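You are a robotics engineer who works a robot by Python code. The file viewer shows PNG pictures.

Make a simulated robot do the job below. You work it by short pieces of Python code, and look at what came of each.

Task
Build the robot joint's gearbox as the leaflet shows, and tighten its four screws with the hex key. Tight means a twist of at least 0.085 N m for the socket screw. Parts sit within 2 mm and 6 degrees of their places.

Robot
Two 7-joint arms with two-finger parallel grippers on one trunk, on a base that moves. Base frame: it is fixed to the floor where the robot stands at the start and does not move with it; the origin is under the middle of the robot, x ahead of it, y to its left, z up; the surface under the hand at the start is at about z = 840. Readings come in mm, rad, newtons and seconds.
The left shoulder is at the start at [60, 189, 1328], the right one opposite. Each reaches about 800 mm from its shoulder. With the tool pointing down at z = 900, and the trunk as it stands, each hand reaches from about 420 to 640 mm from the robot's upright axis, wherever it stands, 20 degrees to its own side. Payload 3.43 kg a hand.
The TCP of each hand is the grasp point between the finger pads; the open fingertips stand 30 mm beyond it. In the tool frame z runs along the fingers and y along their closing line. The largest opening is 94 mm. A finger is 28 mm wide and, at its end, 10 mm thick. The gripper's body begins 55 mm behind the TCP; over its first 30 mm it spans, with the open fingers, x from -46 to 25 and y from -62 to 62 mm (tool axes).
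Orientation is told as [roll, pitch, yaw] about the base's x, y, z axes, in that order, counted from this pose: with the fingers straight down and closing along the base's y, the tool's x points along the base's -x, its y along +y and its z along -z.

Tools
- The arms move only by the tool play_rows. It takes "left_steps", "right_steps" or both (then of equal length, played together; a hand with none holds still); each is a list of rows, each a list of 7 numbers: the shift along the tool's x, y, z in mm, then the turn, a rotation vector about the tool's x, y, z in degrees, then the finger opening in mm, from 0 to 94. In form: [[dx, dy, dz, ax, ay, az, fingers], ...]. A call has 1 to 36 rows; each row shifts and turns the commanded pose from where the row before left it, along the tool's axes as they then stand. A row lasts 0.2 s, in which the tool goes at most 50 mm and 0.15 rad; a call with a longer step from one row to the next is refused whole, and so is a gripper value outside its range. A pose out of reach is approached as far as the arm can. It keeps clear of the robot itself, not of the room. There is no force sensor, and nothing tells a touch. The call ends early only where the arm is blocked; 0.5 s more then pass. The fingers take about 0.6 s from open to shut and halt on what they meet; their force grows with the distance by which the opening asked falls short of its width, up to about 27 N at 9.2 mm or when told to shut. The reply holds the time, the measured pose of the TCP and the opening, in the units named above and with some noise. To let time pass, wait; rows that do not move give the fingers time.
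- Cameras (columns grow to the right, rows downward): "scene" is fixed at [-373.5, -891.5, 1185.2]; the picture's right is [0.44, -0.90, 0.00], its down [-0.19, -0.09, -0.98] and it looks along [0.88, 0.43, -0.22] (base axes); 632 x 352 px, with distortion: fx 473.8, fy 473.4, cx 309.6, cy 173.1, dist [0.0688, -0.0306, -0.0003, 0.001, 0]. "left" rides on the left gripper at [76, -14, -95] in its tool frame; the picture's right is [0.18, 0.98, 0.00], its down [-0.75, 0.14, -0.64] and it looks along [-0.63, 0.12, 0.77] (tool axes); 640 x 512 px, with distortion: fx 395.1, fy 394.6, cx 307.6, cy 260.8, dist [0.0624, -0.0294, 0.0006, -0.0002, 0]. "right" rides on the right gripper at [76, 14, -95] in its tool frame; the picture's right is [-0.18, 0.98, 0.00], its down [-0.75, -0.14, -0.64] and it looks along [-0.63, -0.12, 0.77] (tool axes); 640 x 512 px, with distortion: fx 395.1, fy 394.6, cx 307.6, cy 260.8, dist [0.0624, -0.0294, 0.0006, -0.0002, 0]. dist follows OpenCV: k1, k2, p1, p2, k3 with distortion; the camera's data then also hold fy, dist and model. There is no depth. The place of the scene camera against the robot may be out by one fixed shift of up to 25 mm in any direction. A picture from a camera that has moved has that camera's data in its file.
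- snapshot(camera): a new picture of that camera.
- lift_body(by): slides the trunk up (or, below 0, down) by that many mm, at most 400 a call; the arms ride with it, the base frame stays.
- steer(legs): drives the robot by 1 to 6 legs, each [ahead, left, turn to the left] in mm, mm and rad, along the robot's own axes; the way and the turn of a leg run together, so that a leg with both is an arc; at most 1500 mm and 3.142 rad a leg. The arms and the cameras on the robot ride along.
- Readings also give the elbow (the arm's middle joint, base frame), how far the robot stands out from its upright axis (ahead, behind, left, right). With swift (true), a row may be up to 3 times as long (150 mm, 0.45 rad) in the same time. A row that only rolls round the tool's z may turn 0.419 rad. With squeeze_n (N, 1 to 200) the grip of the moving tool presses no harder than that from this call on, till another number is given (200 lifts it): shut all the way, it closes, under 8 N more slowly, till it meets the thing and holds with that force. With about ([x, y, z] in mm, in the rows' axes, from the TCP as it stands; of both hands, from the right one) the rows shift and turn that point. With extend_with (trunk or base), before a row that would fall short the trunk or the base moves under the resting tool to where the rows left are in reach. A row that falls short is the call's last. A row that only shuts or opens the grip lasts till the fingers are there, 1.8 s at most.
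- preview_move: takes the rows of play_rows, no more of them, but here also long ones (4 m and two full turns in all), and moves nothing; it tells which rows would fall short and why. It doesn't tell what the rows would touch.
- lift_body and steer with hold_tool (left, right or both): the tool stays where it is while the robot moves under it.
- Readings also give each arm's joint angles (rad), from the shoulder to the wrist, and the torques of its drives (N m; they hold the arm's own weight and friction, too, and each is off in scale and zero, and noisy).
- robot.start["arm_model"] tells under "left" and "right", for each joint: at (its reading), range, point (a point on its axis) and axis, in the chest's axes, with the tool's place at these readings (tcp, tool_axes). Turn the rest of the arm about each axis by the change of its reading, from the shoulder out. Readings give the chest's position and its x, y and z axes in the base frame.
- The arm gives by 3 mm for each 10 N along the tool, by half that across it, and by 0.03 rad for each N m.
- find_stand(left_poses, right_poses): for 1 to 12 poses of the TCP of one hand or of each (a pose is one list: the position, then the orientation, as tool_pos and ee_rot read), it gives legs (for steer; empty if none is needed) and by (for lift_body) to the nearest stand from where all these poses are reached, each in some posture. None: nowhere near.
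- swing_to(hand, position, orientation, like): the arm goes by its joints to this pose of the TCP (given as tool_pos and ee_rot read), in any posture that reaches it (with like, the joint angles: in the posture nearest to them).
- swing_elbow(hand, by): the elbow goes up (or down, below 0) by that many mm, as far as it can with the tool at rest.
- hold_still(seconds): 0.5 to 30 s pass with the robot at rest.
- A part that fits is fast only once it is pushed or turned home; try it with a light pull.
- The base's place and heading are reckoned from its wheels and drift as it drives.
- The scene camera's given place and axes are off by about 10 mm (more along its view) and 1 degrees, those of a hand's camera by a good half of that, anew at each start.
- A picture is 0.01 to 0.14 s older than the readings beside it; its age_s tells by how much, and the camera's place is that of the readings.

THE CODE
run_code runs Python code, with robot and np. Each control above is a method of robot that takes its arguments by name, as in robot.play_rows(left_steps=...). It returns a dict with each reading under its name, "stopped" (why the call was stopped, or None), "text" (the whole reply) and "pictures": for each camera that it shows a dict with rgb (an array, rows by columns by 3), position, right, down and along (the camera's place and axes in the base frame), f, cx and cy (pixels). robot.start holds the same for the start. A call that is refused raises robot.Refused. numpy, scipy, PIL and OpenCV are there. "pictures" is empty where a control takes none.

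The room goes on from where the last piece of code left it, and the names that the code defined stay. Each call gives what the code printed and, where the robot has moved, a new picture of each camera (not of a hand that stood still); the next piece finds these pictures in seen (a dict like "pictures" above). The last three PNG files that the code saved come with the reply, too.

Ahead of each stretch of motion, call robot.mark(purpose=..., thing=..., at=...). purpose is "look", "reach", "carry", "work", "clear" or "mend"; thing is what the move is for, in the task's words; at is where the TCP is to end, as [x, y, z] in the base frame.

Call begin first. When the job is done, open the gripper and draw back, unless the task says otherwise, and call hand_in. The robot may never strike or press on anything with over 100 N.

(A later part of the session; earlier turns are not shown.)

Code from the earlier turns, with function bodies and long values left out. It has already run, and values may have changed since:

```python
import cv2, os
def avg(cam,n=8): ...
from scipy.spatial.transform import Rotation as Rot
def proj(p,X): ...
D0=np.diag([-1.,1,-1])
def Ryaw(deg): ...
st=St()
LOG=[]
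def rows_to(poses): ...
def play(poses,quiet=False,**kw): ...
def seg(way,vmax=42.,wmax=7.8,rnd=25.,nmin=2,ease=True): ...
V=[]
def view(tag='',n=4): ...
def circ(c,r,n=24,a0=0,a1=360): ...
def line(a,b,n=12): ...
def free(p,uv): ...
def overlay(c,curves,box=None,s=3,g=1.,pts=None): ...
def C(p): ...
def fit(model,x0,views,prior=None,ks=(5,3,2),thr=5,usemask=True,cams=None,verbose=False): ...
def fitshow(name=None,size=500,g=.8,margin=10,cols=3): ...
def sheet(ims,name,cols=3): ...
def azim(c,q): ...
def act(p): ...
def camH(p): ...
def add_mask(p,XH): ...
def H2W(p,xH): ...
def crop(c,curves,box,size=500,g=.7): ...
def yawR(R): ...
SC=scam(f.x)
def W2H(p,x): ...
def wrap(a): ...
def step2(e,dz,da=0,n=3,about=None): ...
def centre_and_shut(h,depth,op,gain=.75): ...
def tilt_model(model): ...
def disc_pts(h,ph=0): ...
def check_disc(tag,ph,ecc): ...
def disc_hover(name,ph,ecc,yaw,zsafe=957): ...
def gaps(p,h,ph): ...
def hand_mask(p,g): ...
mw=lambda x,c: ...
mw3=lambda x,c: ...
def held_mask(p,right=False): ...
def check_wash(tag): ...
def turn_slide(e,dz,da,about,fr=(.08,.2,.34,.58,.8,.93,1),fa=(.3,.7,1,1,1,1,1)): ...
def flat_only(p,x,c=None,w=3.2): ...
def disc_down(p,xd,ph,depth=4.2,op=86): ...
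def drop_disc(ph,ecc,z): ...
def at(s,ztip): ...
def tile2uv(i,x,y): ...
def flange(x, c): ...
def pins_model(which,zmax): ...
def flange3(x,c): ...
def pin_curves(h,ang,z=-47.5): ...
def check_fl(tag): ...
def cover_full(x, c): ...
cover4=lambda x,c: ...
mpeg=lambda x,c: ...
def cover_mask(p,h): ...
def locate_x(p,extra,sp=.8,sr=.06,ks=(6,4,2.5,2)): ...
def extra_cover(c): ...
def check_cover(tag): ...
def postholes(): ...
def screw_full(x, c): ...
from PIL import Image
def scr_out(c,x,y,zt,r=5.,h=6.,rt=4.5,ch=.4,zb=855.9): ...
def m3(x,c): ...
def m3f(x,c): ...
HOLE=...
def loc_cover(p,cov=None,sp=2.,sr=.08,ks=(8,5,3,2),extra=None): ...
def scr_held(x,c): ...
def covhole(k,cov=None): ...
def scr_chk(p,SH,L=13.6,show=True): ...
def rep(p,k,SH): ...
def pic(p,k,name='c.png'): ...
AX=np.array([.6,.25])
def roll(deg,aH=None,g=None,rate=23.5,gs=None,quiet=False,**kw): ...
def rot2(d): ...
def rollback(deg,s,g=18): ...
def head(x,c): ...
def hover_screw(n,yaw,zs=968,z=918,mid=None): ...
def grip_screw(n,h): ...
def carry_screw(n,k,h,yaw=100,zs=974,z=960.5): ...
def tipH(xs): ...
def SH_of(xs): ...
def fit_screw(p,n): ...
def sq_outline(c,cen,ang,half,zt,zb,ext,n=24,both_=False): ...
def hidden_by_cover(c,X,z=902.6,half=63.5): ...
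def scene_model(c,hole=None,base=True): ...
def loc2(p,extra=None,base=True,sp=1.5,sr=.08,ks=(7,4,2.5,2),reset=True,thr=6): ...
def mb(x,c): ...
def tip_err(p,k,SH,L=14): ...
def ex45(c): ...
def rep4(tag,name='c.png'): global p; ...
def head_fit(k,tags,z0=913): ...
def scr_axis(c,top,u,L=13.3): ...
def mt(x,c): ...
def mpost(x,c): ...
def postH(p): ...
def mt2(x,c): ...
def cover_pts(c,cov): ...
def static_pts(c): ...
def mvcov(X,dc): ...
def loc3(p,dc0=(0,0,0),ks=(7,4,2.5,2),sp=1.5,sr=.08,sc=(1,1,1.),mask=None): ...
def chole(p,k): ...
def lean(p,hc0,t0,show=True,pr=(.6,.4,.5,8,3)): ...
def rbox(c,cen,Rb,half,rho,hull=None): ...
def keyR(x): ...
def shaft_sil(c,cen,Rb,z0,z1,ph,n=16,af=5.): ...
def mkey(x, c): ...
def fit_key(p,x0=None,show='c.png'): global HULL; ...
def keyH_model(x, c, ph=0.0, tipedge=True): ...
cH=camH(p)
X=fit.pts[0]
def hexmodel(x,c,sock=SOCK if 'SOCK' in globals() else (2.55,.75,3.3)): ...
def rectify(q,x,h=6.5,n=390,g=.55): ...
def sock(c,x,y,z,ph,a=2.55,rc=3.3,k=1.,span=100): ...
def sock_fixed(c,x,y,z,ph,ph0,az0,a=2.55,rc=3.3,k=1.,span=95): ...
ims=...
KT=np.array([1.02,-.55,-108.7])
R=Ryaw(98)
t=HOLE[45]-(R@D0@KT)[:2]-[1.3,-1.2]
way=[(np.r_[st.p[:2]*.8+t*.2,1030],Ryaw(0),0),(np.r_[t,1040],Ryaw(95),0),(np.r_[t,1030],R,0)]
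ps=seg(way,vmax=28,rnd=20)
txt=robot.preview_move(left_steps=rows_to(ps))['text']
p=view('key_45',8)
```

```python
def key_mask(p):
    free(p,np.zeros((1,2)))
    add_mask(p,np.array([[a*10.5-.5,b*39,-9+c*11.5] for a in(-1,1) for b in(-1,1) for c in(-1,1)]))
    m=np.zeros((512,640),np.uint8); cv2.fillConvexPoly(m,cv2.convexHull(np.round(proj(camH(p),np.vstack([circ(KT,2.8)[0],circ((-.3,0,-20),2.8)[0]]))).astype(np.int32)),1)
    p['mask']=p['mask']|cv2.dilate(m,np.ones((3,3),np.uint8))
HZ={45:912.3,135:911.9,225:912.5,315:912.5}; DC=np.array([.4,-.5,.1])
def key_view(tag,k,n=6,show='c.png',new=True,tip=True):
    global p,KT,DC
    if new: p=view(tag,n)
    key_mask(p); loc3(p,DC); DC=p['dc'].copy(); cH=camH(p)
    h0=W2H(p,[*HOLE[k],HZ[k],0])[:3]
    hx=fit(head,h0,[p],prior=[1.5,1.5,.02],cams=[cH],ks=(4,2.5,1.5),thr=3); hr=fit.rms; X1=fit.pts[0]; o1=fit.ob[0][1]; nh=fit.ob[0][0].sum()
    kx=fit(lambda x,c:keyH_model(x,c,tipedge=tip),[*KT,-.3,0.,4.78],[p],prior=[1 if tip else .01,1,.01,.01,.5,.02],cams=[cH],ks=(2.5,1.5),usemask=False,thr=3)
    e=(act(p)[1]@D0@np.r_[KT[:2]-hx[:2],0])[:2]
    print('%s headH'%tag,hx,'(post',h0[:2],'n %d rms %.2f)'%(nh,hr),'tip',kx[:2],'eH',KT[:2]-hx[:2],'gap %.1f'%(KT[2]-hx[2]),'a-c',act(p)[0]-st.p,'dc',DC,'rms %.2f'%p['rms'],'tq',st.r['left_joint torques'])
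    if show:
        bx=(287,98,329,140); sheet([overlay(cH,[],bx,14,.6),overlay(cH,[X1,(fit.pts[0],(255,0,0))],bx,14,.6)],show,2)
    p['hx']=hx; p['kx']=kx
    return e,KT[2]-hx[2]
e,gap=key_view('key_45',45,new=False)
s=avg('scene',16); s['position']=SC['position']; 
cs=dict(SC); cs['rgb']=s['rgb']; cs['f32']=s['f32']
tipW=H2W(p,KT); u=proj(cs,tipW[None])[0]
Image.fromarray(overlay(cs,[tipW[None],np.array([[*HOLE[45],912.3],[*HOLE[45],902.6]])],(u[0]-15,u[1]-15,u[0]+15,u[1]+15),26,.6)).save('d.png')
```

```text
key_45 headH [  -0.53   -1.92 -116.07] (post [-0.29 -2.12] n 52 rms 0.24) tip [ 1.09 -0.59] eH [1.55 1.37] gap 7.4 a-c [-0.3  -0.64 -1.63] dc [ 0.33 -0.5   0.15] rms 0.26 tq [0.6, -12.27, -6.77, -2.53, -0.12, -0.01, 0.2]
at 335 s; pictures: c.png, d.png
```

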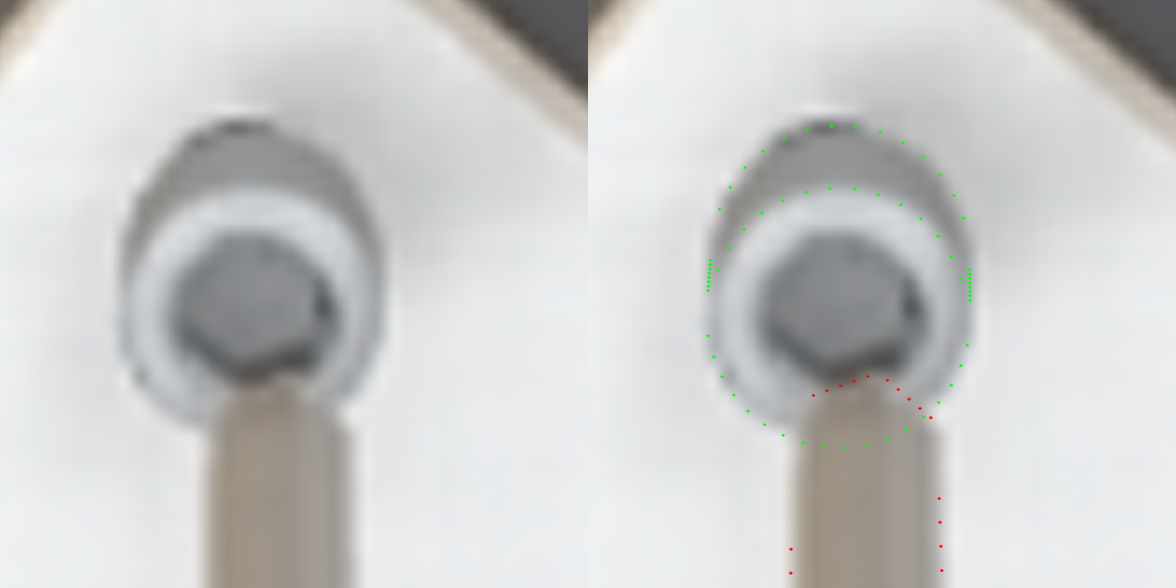

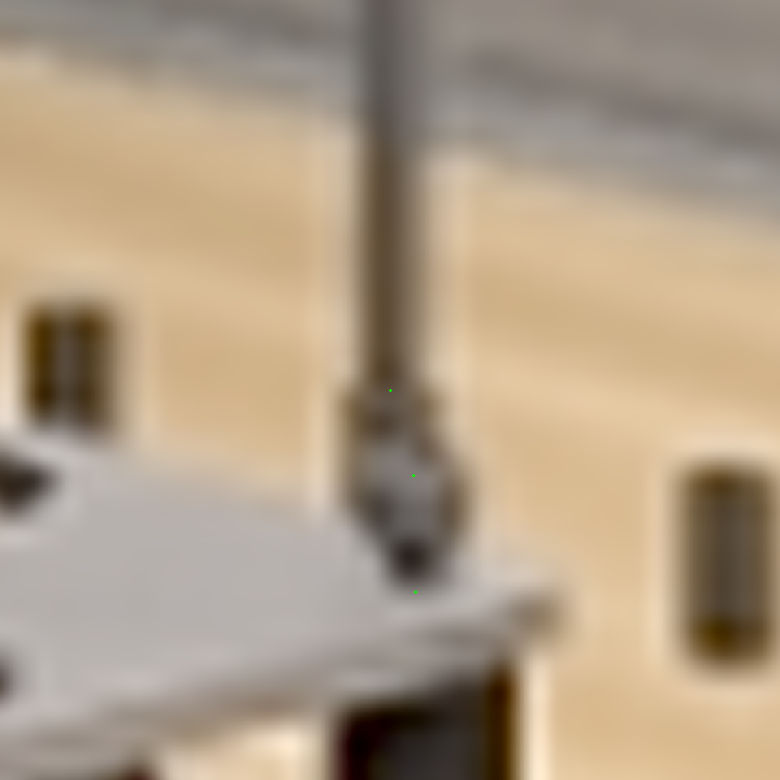

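```python
KT=np.array([1.1,-.57,-108.7])
step2(.7*e,4.8)
e,gap=key_view('key_45b',45)
```

```text
key_45b headH [   1.75   -0.81 -112.13] (post [ 2.08 -0.77] n 51 rms 0.30) tip [-0.27 -0.81] eH [-0.65  0.24] gap 3.4 a-c [ 0.3  -1.87 -0.78] dc [ 0.51 -0.57  0.14] rms 0.27 tq [0.31, -11.82, -6.93, -2.76, -0.02, -0.03, 0.15]
at 336 s; pictures: scene, left, c.png
```

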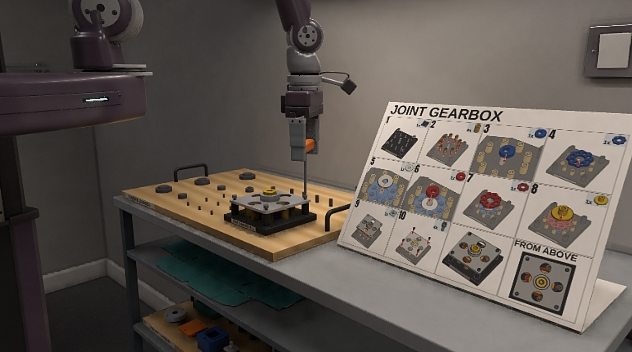

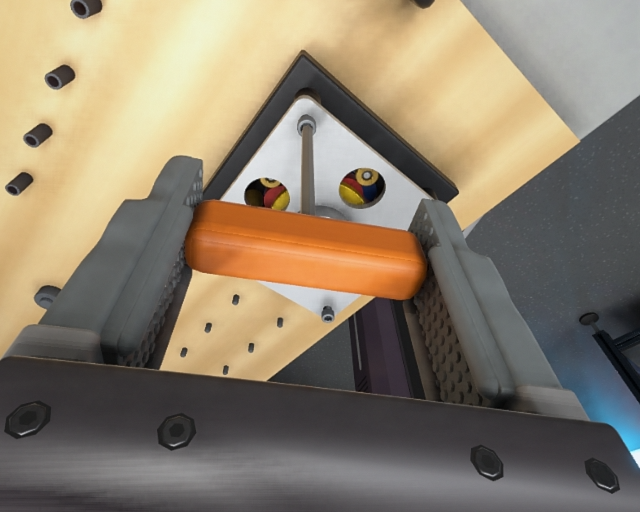

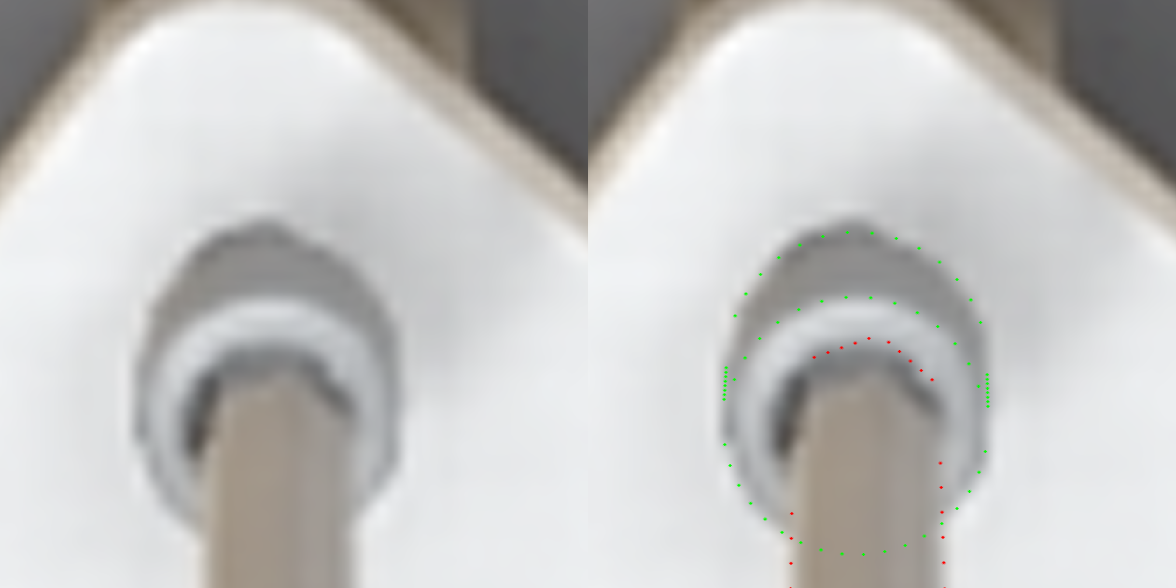

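```python
step2(.6*e,5.4,n=4)
e,gap=key_view('key_45c',45,tip=False)
```

```text
key_45c headH [   1.05   -0.77 -106.05] (post [ 1.38 -0.75] n 51 rms 0.32) tip [ 1.1  -0.52] eH [0.05 0.2 ] gap -2.6 a-c [-0.08 -1.76 -1.46] dc [ 0.51 -0.53  0.1 ] rms 0.26 tq [0.58, -12.04, -6.9, -2.56, 0.07, -0.08, 0.14]
at 337 s; pictures: scene, left, c.png
```

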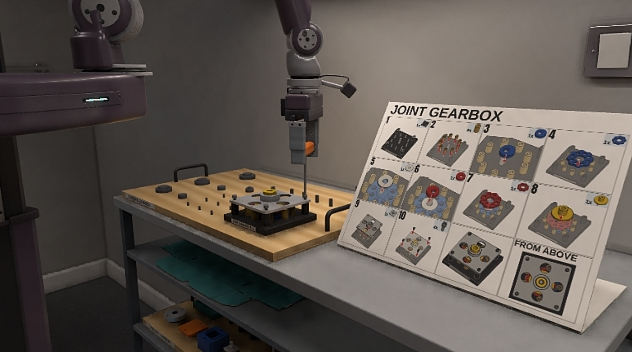

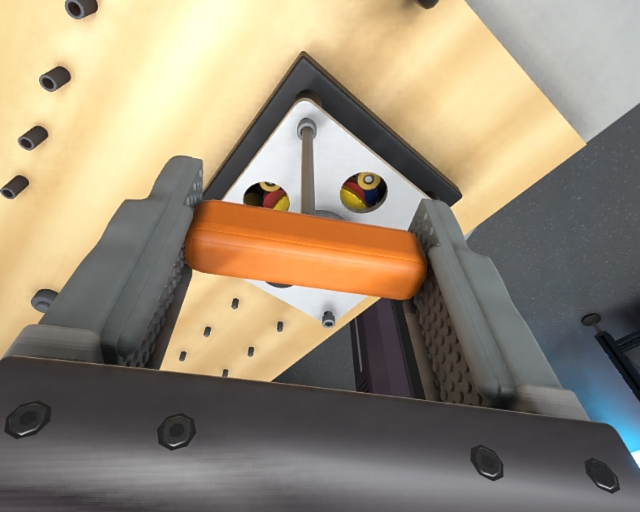

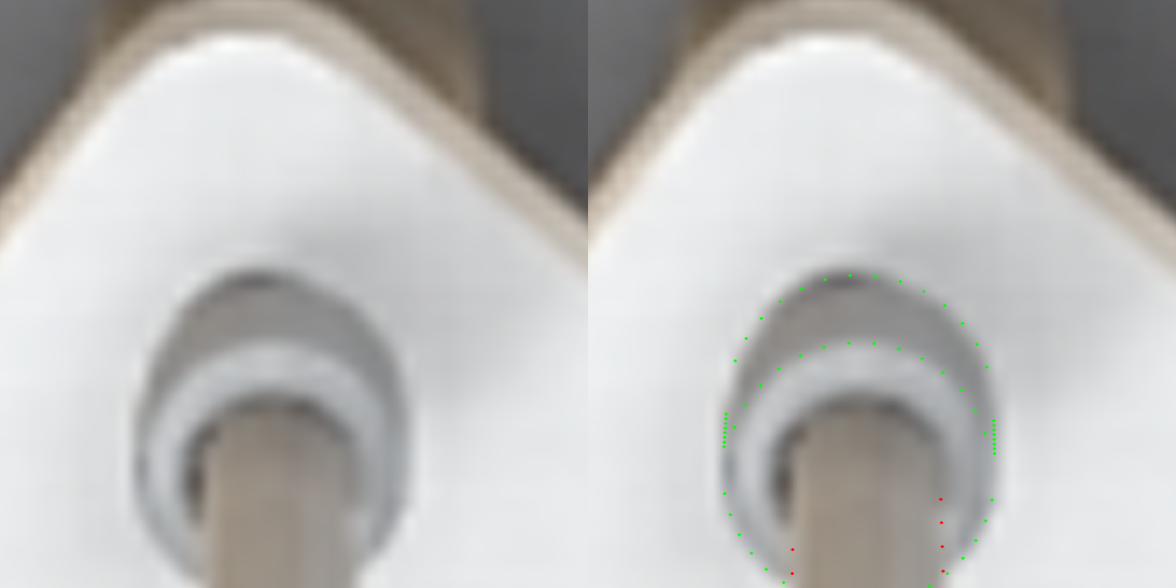

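```python
robot.mark(purpose='work',thing='screw 4',at=[st.p[0],st.p[1],st.p[2]-2.5])
step2(np.zeros(2),2.6,n=2)
e,gap=key_view('key_45d',45,tip=False,show='d.png')
if -5<gap<-2.6 and st.r['left_joint torques'][1]<-7.5:
    roll(308,KT[:2]-AX)
    e,gap=key_view('key_45e',45,tip=False)
```

```text
key_45d headH [   1.05   -0.77 -105.59] (post [ 1.41 -0.8 ] n 49 rms 0.32) tip [ 1.1  -0.51] eH [0.05 0.2 ] gap -3.1 a-c [-0.21 -1.7   0.67] dc [ 0.52 -0.53  0.06] rms 0.25 tq [0.18, -9.49, -5.66, -2.4, -0.03, -0.16, 0.18]
t 341.2 cmd [ 483.19 -471.02 1017.2 ] 150.0 meas [483.9, -472.8, 1017.4] [ -0.52  -0.23 149.83] w 73.1 tq [0.05, -11.65, -7.7, -3.59, 0.02, -0.48, 0.19] 
key_45e headH [   0.44   -0.42 -104.42] (post [ 1.22 -0.34] n 48 rms 0.29) tip [ 1.1  -0.37] eH [ 0.66 -0.15] gap -4.3 a-c [ 0.68 -1.17 -0.5 ] dc [ 0.9  -0.47  0.14] rms 0.29 tq [0.05, -11.65, -7.7, -3.59, 0.02, -0.48, 0.19]
at 341 s; pictures: scene, left, d.png, c.png
```

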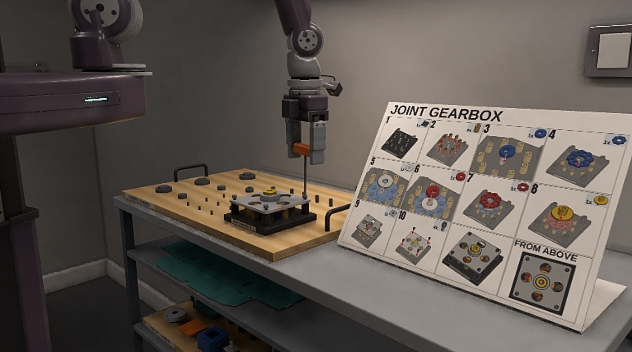

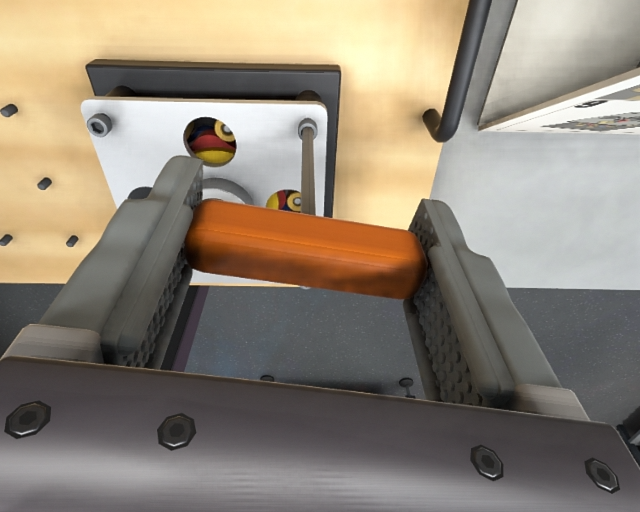

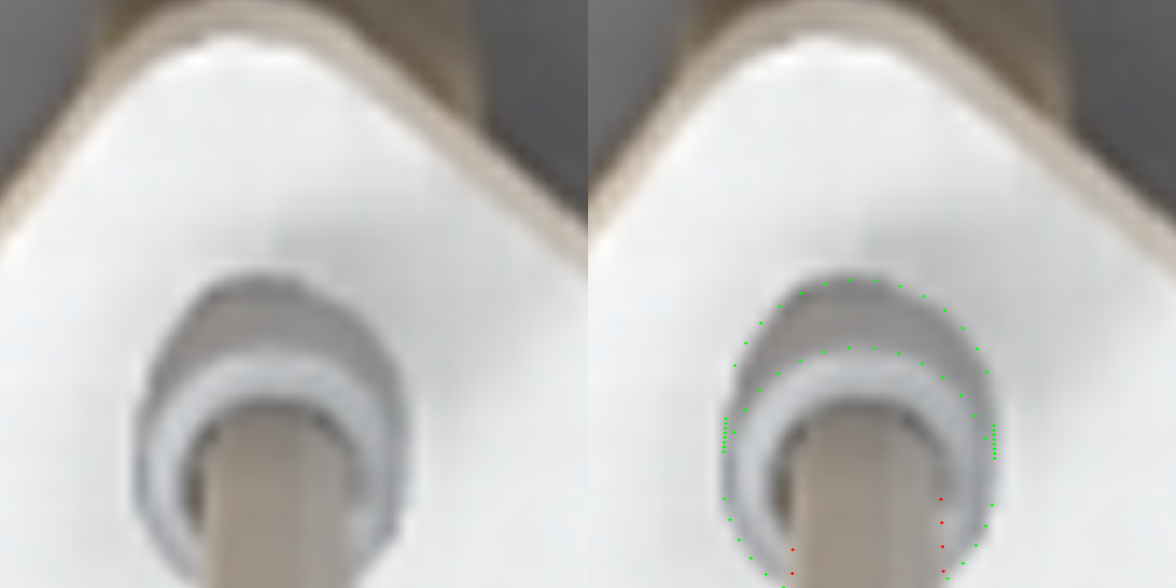

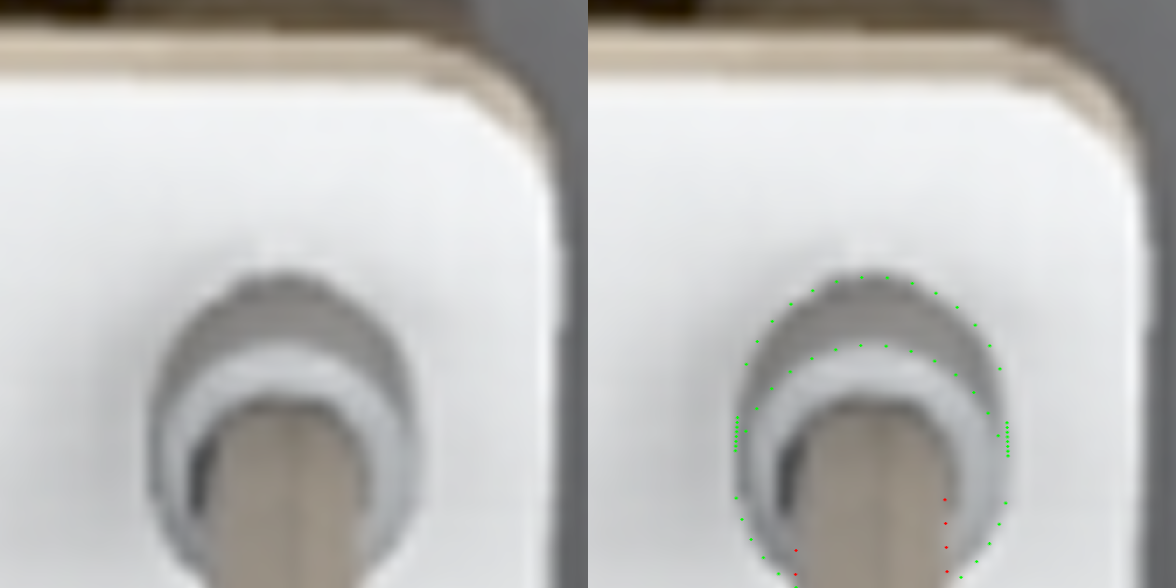

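```python
def key_rows(dzs,deg,first='z',rate=23.6):
    n=max(2,int(np.ceil(abs(deg)/rate+1))); w=np.ones(n); w[0]=w[-1]=.5; a=w/w.sum()*deg
    rr=[[0,0,0,0,0,float(v),0.] for v in a] if deg else []; zz=[[0,0,float(z),0,0,0,0.] for z in dzs]
    return zz+rr if first=='z' else rr+zz
def key_move(dzs,deg,first='z',quiet=True):
    aH=KT[:2]-AX; r=robot.play_rows(left_steps=key_rows(dzs,deg,first),about=[-float(aH[0]),float(aH[1]),0.])
    Rz=Rot.from_euler('z',-deg,degrees=True).as_matrix(); A=st.R@D0@np.r_[aH,0]
    st.p=st.p+A-Rz@A-[0,0,sum(dzs)]; st.R=Rz@st.R; st.r=r
    LOG.append(dict(cmd=(st.p.copy(),st.R.copy(),st.g),r={k:v for k,v in r.items() if k!='pictures'}))
    if r['stopped'] or not quiet: print('t',r['clock'],'yaw %.1f'%yawR(st.R),np.degrees(r['left_ee_rot']),r['stopped'])
    return r
ZB={45:[1017.87,1016.7]}
HZ[45]=911.5
key_move([-3.2,-3.2],-308)
e,gap=key_view('key_45f',45)
```

```text
key_45f headH [   1.77   -0.64 -110.35] (post [ 2.  -0.7] n 51 rms 0.30) tip [ 0.22 -0.55] eH [-0.67  0.07] gap 1.7 a-c [ 0.31 -1.81 -1.75] dc [ 0.46 -0.52  0.12] rms 0.26 tq [0.1, -11.39, -7.29, -2.88, -0.12, 0.15, 0.21]
at 345 s; pictures: scene, left, c.png
```

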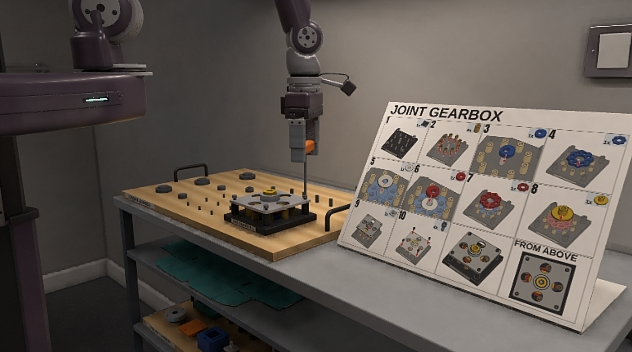

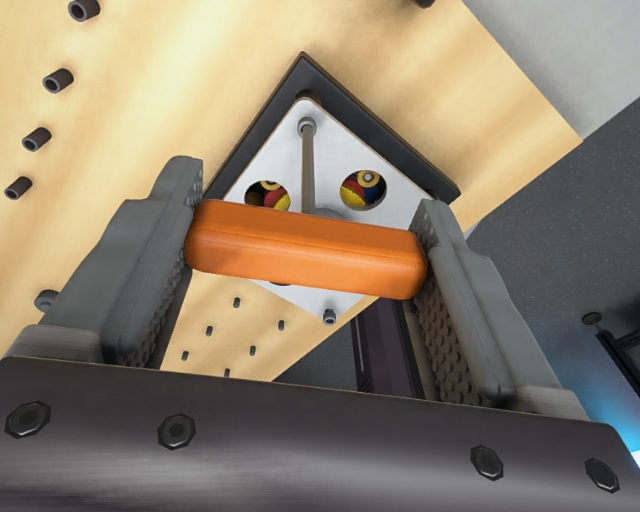

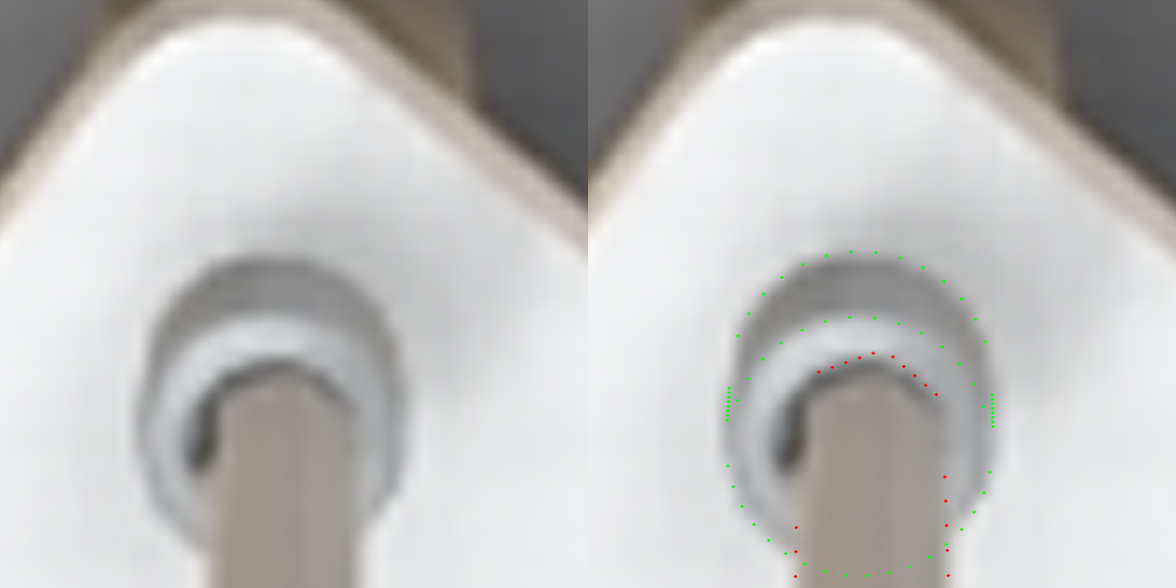

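```python
KT=np.array([1.1,-.42,-108.7])
def key_in(k,e,gap,tag,show='d.png'):
    step2(.6*e,gap+2.6,n=3)
    e,g2=key_view(tag+'_in',k,n=4,tip=False,show=show)
    return e,g2
def key_turn(k,deg,tag,push=2.1,show='c.png'):
    key_move([push] if push else [],deg)
    HZ[k]-=(abs(deg)-8)/360
    e,gap=key_view(tag+'_end',k,n=6,tip=False,show=show); z=act(p)[0][2]; ZB.setdefault(k,[]).append(round(z,2)); print('TCP z %.2f  head by key %.2f  head by count %.2f'%(z,z-105.6,HZ[k]),'yaw',np.degrees(st.r['left_ee_rot']))
    return e,gap
e=(act(p)[1]@D0@np.r_[KT[:2]-p['hx'][:2],0])[:2]
e,g2=key_in(45,e,gap,'k45_2')
if g2<-1.7:
    e,gap=key_turn(45,308,'k45_2',push=3.1+g2+1.6)
```

```text
k45_2_in headH [   1.05   -0.39 -105.77] (post [ 1.37 -0.45] n 51 rms 0.23) tip [ 1.1  -0.34] eH [ 0.05 -0.03] gap -2.9 a-c [ 0.45 -1.86 -2.09] dc [ 0.54 -0.55  0.06] rms 0.25 tq [0.16, -12.15, -6.91, -2.62, -0.01, -0.07, 0.21]
k45_2_end headH [   1.01   -0.26 -105.54] (post [ 1.37 -0.13] n 49 rms 0.28) tip [ 1.1  -0.37] eH [ 0.09 -0.16] gap -3.2 a-c [ 0.65 -1.16 -1.38] dc [ 0.94 -0.37  0.12] rms 0.28 tq [0.31, -12.45, -7.03, -2.62, -0.07, -0.02, 0.22]
TCP z 1016.20  head by key 910.60  head by count 910.67 yaw [ -0.23   0.17 150.23]
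at 350 s; pictures: scene, left, d.png, c.png
```

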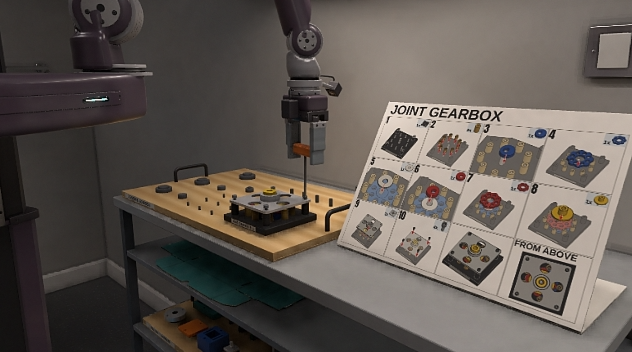

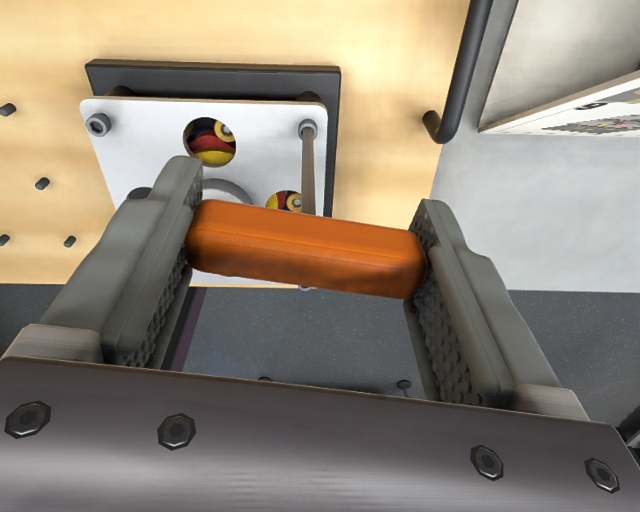

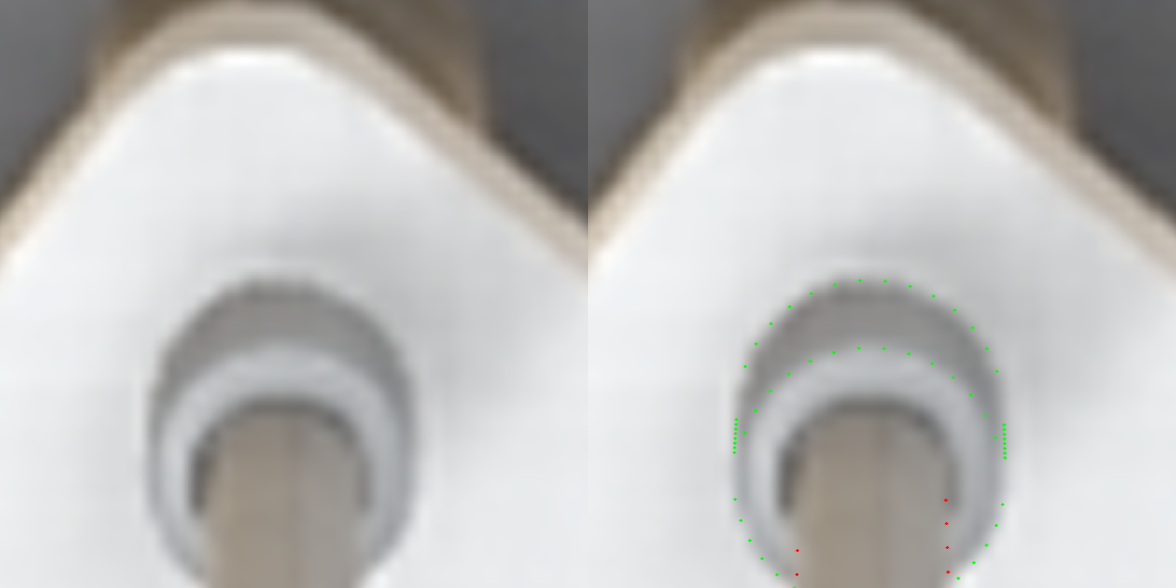

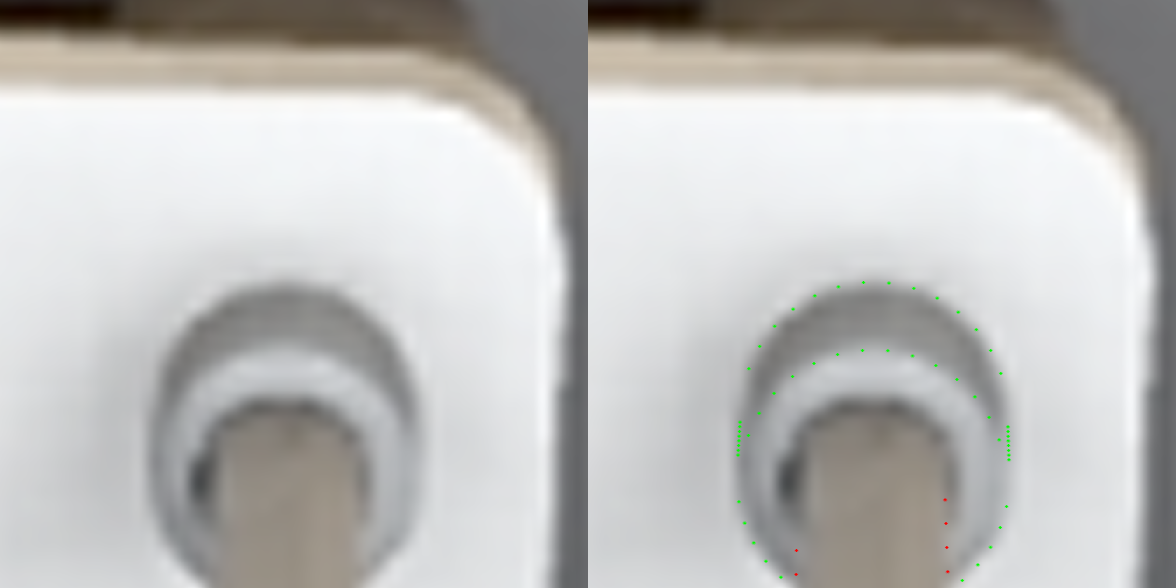

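```python
def cycle(k,n,deg=308,back=308,lift=5.8):
    key_move([-lift/2]*2,-back)
    e,gap=key_view('k%d_%d_up'%(k,n),k,n=5,tip=False,show=None)
    assert np.linalg.norm(e)<1.6 and gap>.3,'off'
    e,g2=key_in(k,e,gap,'k%d_%d'%(k,n))
    assert g2<-1.7,'not in'
    if deg: return key_turn(k,deg,'k%d_%d'%(k,n),push=3.1+g2+1.8)
    return e,g2
cycle(45,3)
cycle(45,4)
```

```text
k45_3_up headH [   2.15   -0.29 -111.49] (post [ 2.4  -0.46] n 51 rms 0.24) tip [ 1.1  -0.27] eH [-1.05 -0.13] gap 2.8 a-c [ 0.43 -2.71 -1.23] dc [ 0.46 -0.56  0.09] rms 0.27 tq [0.59, -11.42, -6.88, -2.82, -0.01, 0.03, 0.14]
k45_3_in headH [   1.06   -0.36 -106.97] (post [ 1.43 -0.49] n 51 rms 0.24) tip [ 1.1  -0.31] eH [ 0.04 -0.06] gap -1.7 a-c [ 0.45 -2.87 -0.37] dc [ 0.51 -0.65  0.06] rms 0.25 tq [-0.03, -11.75, -7.58, -3.22, -0.06, -0.09, 0.24]
k45_3_end headH [   0.48   -0.3  -104.91] (post [ 0.8  -0.39] n 51 rms 0.29) tip [ 1.1  -0.13] eH [ 0.62 -0.12] gap -3.8 a-c [ 0.75 -1.37 -0.08] dc [ 0.89 -0.57  0.06] rms 0.30 tq [0.44, -9.37, -5.8, -2.57, -0.26, -0.22, 0.21]
TCP z 1014.74  head by key 909.14  head by count 909.83 yaw [  0.06  -0.11 150.11]
k45_4_up headH [   0.69   -0.06 -109.79] (post [ 1.11 -0.15] n 51 rms 0.23) tip [ 1.1  -0.06] eH [ 0.41 -0.36] gap 1.1 a-c [ 0.51 -1.87 -1.  ] dc [ 0.51 -0.68  0.09] rms 0.25 tq [0.15, -11.37, -7.47, -2.91, -0.14, 0.1, 0.21]
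k45_4_in headH [   0.6    -0.17 -105.47] (post [ 0.98 -0.29] n 51 rms 0.24) tip [ 1.1  -0.06] eH [ 0.5  -0.25] gap -3.2 a-c [ 0.19 -1.99 -1.64] dc [ 0.53 -0.64  0.03] rms 0.23 tq [0.16, -11.39, -6.85, -2.7, 0.13, 0.05, 0.16]
k45_4_end headH [   0.62   -0.14 -104.96] (post [ 0.94 -0.17] n 48 rms 0.27) tip [ 1.1  -0.03] eH [ 0.48 -0.28] gap -3.7 a-c [ 0.08 -0.55 -1.3 ] dc [ 0.84 -0.54  0.14] rms 0.29 tq [0.34, -10.99, -6.73, -2.28, 0.02, 0.44, 0.12]
TCP z 1013.97  head by key 908.37  head by count 909.00 yaw [ -0.06   0.46 149.83]
at 366 s; pictures: scene, d.png, c.png
```

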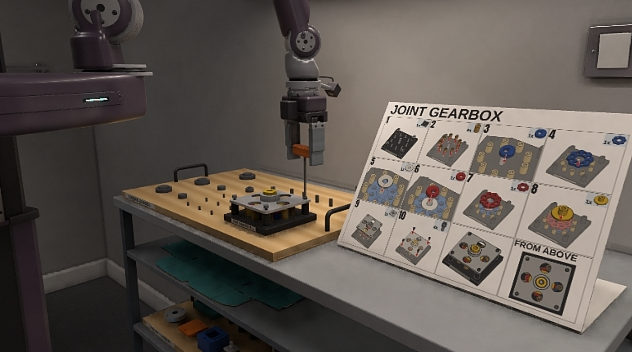

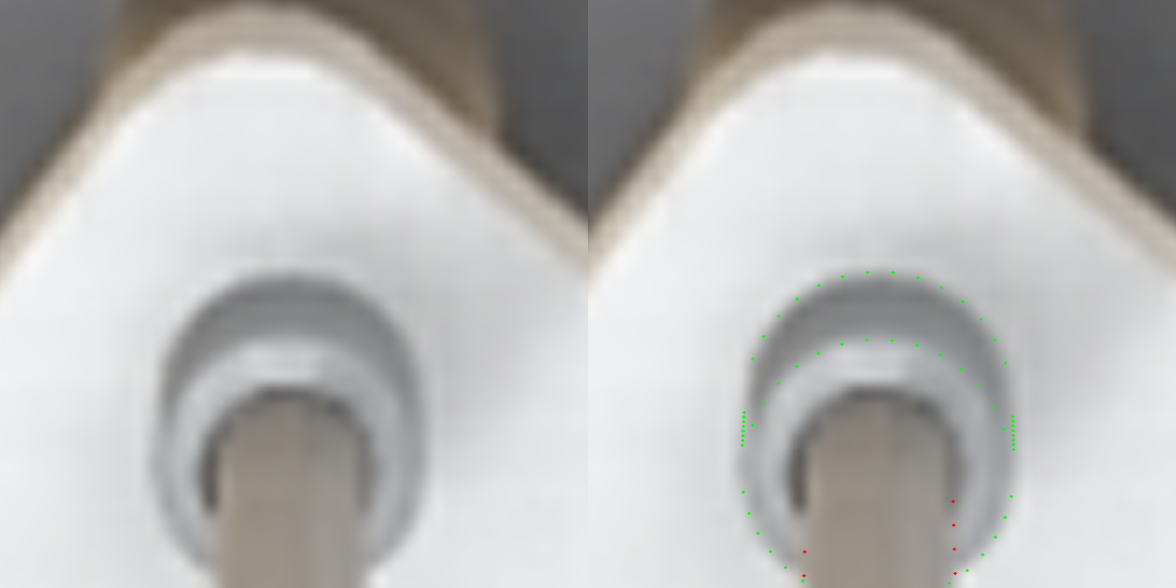

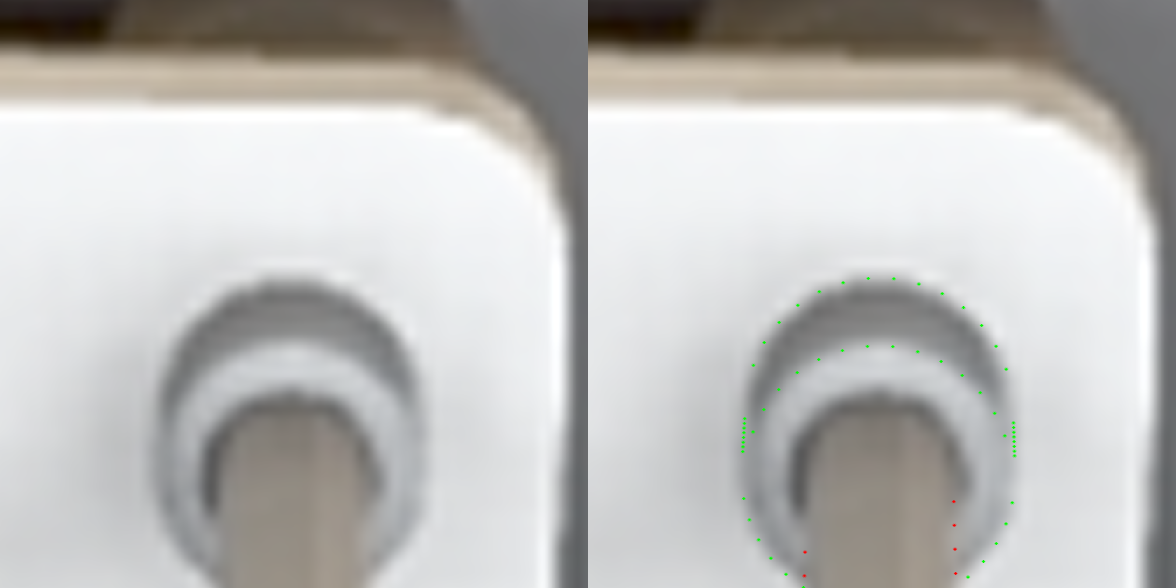

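```python
def handleH(q,x0=(-.5,-9.,0.)):
    c=camH(q); hl={}
    def m(x,c):
        o,hl['h']=rbox(c,np.array([x[0],.2,x[1]]),Rot.from_euler('z',x[2],degrees=True).as_matrix(),[8.97,37.3,10.78],6.2,hl.get('h'))
        X=np.vstack([a[0] for a in o]); T=np.vstack([a[1] for a in o]); 
        if 'ok' not in hl: hl['ok']=(np.abs(X[:,1])<29)&(np.abs(X[:,1])>4)
        return [(X[hl['ok']],T[hl['ok']])]
    return fit(m,x0,[q],prior=[.001,3,20],cams=[c],ks=(8,3,2),usemask=False,thr=3)
for q in V[-22:]:
    if q['tag'].startswith('k'): print(q['tag'],handleH(q),'%.2f'%fit.rms,q['r']['left_joint torques'][6],q['r']['left_gripper_width'])
t7=np.array([q['r']['left_joint torques'][6] for q in V[-70:]]); print(t7.mean(),t7.std())
r=[robot.snapshot(camera='left') for i in range(3)]; print([x.get('left_joint torques') for x in r], r[0]['text'][:300])
```

```text
key_out [-0.5  -9.48  0.44] 0.17 0.22 73.4
key_45 [-0.5  -9.48  0.35] 0.18 0.2 73.4
key_45b [-0.5  -9.5   0.37] 0.25 0.15 73.4
key_45c [-0.5  -9.47  0.32] 0.30 0.14 73.1
key_45d [-0.5  -9.47  0.32] 0.32 0.18 73.1
key_45e [-0.5  -9.71  0.55] 0.27 0.19 73.1
key_45f [-0.5  -9.69  0.33] 0.27 0.21 73.1
k45_2_in [-0.5  -9.72  0.35] 0.23 0.21 73.1
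k45_2_end [-0.5  -9.77  0.53] 0.24 0.22 73.1
k45_3_up [-0.5  -9.79  0.24] 0.27 0.14 73.1
k45_3_in [-0.5  -9.81  0.26] 0.24 0.24 73.1
k45_3_end [-0.5  -9.85  0.38] 0.23 0.21 73.1
k45_4_up [-0.5  -9.81  0.19] 0.22 0.21 73.1
k45_4_in [-0.5  -9.84  0.22] 0.25 0.16 73.1
k45_4_end [-0.5  -9.83  0.34] 0.25 0.12 73.1
0.17542857142857143 0.03055139530532183
[None, None, None] taken
at 366 s; pictures: none, as the robot has not moved
```

```python
KT=np.array([.75,-.08,-108.7])
e,g2=cycle(45,5,deg=0,lift=6.2)
T0=.175; TQ=[]
def tq7(): return T0-st.r['left_joint torques'][6]
def feel(tot,step,lim=.1,tmax=318,dz=0.):
    while tot+step<=tmax:
        r=key_move([dz] if dz else [],0) if False else None
        aH=KT[:2]-AX; r=robot.play_rows(left_steps=[[0,0,0,0,0,float(step),0.]]); st.r=r; st.R=Rot.from_euler('z',-step,degrees=True).as_matrix()@st.R
        tot+=step; lag=wrap(np.degrees(r['left_ee_rot'][2])-yawR(st.R)); TQ.append((tot,tq7(),lag)); print('%d: %.2f (lag %.2f, j2 %.1f)'%(tot,tq7(),lag,r['left_joint torques'][1]),r['stopped'] or '',end=' | ')
        if tq7()>lim or r['stopped']: break
    print('t',st.r['clock']); return tot
key_move([3.5+g2+1.5],68); print(tq7(),st.r['left_joint torques'])
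tot=68
if tq7()<.1: tot=feel(68,15)
e,gap=key_view('k45_5_end',45,tip=False); print(handleH(p),act(p)[0])
```

```text
k45_5_up headH [   2.07   -0.87 -111.78] (post [ 2.36 -0.94] n 50 rms 0.26) tip [ 0.75 -0.09] eH [-1.32  0.79] gap 3.1 a-c [ 0.06 -3.09 -0.69] dc [ 0.53 -0.59  0.11] rms 0.26 tq [0.15, -11.94, -7.33, -2.97, -0.11, 0.15, 0.17]
k45_5_in headH [   0.62   -0.15 -105.18] (post [ 1.19 -0.25] n 47 rms 0.25) tip [ 0.75 -0.06] eH [0.13 0.07] gap -3.5 a-c [ 0.02 -3.11 -1.61] dc [ 0.63 -0.8   0.03] rms 0.24 tq [0.15, -11.96, -7.58, -3.13, 0.01, -0.27, 0.16]
-0.035 [0.63, -10.82, -6.96, -2.72, -0.26, -0.07, 0.21]
83: 0.08 (lag -0.33, j2 -10.9)  | 98: -0.08 (lag -0.17, j2 -11.3)  | 113: -0.06 (lag -0.07, j2 -10.6)  | 128: -0.05 (lag 0.03, j2 -11.4)  | 143: -0.14 (lag -0.03, j2 -10.5)  | 158: 0.00 (lag -0.22, j2 -10.9)  | 173: -0.04 (lag -0.34, j2 -10.7)  | 188: 0.41 (lag -0.24, j2 -10.8)  | t 377.9
k45_5_end headH [  -1.57   -0.32 -105.24] (post [-1.1  -0.04] n 49 rms 0.43) tip [0.75 0.05] eH [2.32 0.24] gap -3.5 a-c [-0.59 -2.9  -0.07] dc [ 0.81 -1.82 -0.12] rms 0.23 tq [1.41, -10.77, -6.28, -2.5, 0.4, 0.04, -0.24]
[-0.5  -9.89  0.2 ] [ 482.38 -471.64 1014.23]
at 378 s; pictures: scene, left, d.png, c.png
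```

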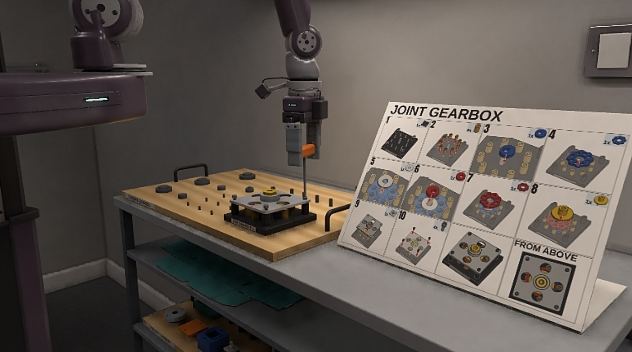

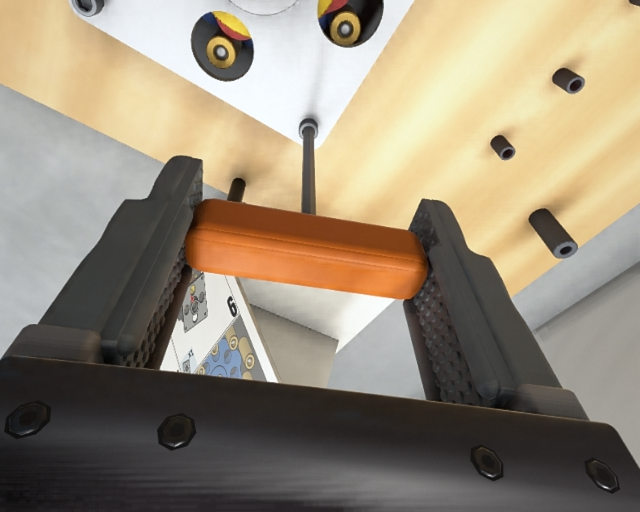

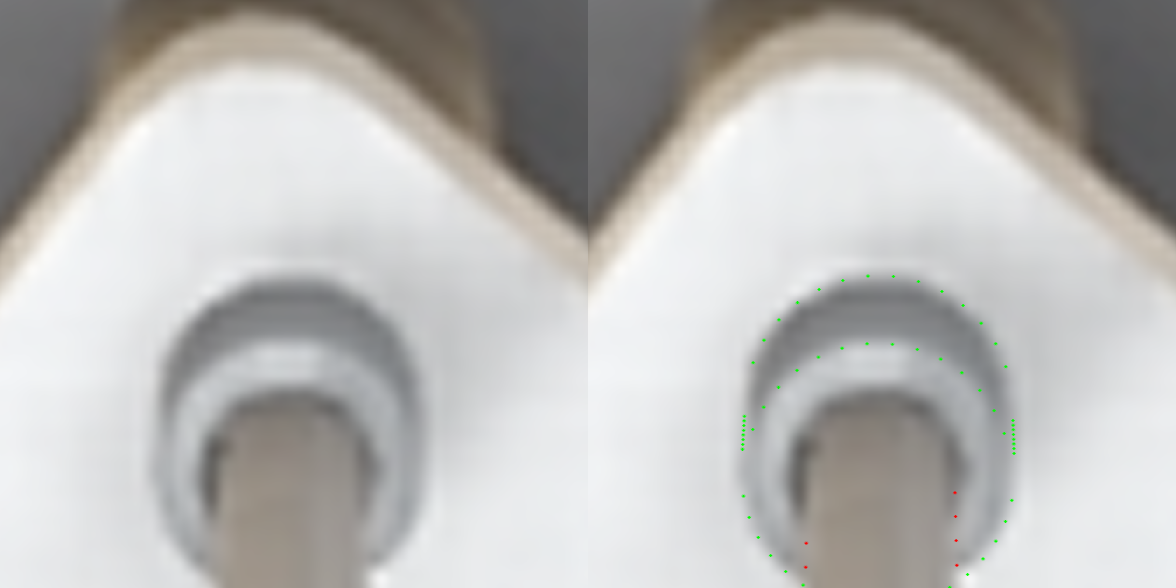

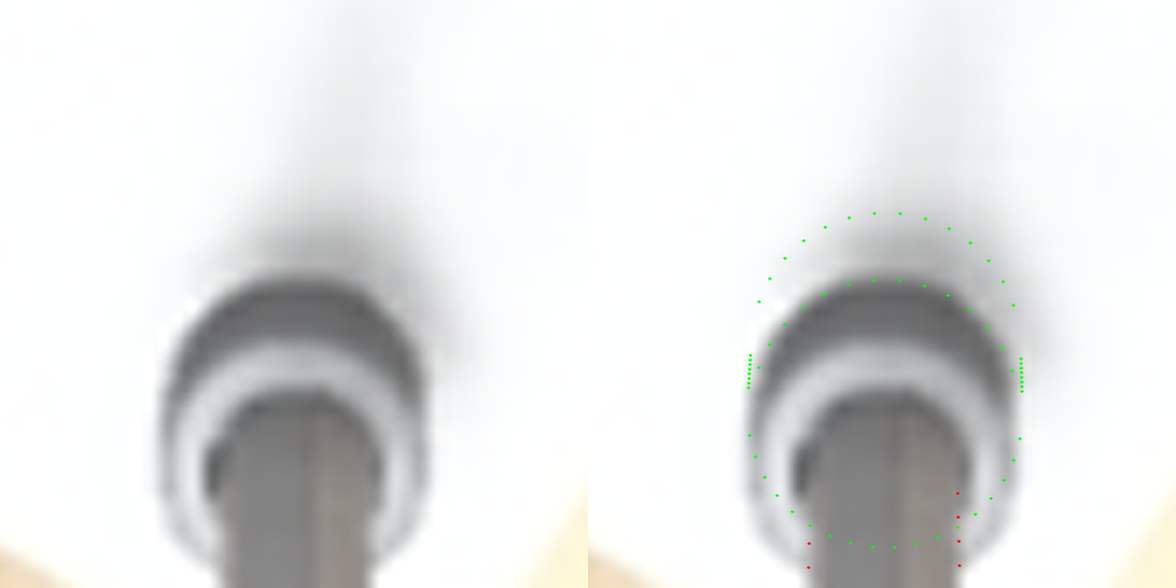

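```python
def hold(n=2):
    T=[]
    for i in range(n):
        r=robot.hold_still(seconds=.5); st.r=r; T.append(r['left_joint torques']); print(r['left_joint torques'],'lag %.2f'%wrap(np.degrees(r['left_ee_rot'][2])-yawR(st.R)),r['left_joint angles'][6])
    return T0-np.mean(T,0)[6]
print(hold(2))
```

```text
[0.39, -10.63, -5.97, -2.32, 0.05, 0.0, 0.07] lag -0.13 -0.628
[0.24, -10.81, -6.15, -2.32, -0.05, 0.02, 0.15] lag -0.13 -0.63
0.06499999999999999
at 379 s; pictures: scene
```

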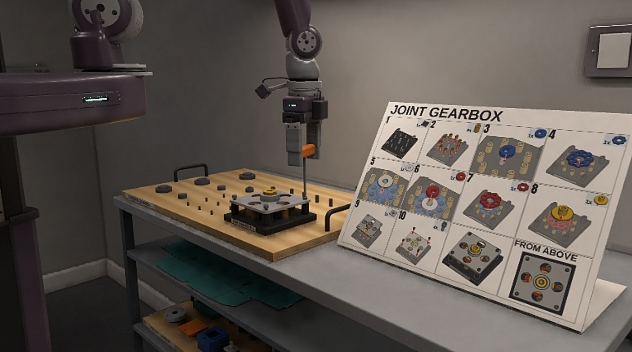

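```python
def feel(tot,step,lim=.1,tmax=318,nmax=30):
    for i in range(nmax):
        if tot+step>tmax: break
        r=robot.play_rows(left_steps=[[0,0,0,0,0,float(step),0.],[0,0,0,0,0,0,0.]]); st.r=r; st.R=Rot.from_euler('z',-step,degrees=True).as_matrix()@st.R
        tot+=step; lag=wrap(np.degrees(r['left_ee_rot'][2])-yawR(st.R)); TQ.append((tot,tq7(),lag)); print('%d: %.2f (lag %.2f)'%(tot,tq7(),lag),r['left_joint torques'],r['stopped'] or '')
        if tq7()>lim or r['stopped']: break
    print('t',st.r['clock']); return tot
tot=feel(tot,12,lim=.11)
p=view('k45_5_e2',4); print(handleH(p))
Image.fromarray(crop(camH(p),[],(287,98,329,140),600,.6)).save('c.png')
```

```text
200: 0.02 (lag 0.01) [0.68, -10.96, -5.85, -2.01, -0.15, 0.06, 0.15] 
212: 0.04 (lag 0.10) [0.81, -11.17, -6.21, -2.14, -0.08, 0.11, 0.13] 
224: 0.06 (lag -0.22) [0.34, -10.63, -6.19, -2.04, 0.07, 0.29, 0.11] 
236: -0.01 (lag -0.25) [0.84, -10.77, -5.88, -2.05, -0.17, 0.1, 0.18] 
248: -0.06 (lag -0.29) [0.15, -10.64, -5.71, -2.0, -0.1, 0.11, 0.23] 
260: -0.07 (lag -0.09) [0.56, -11.23, -6.01, -2.05, -0.26, 0.17, 0.24] 
272: 0.12 (lag 0.22) [0.83, -11.39, -6.55, -1.96, -0.18, 0.72, 0.05] 
t 383.3
[-0.5  -9.89  0.14]
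at 383 s; pictures: scene, left, c.png
```

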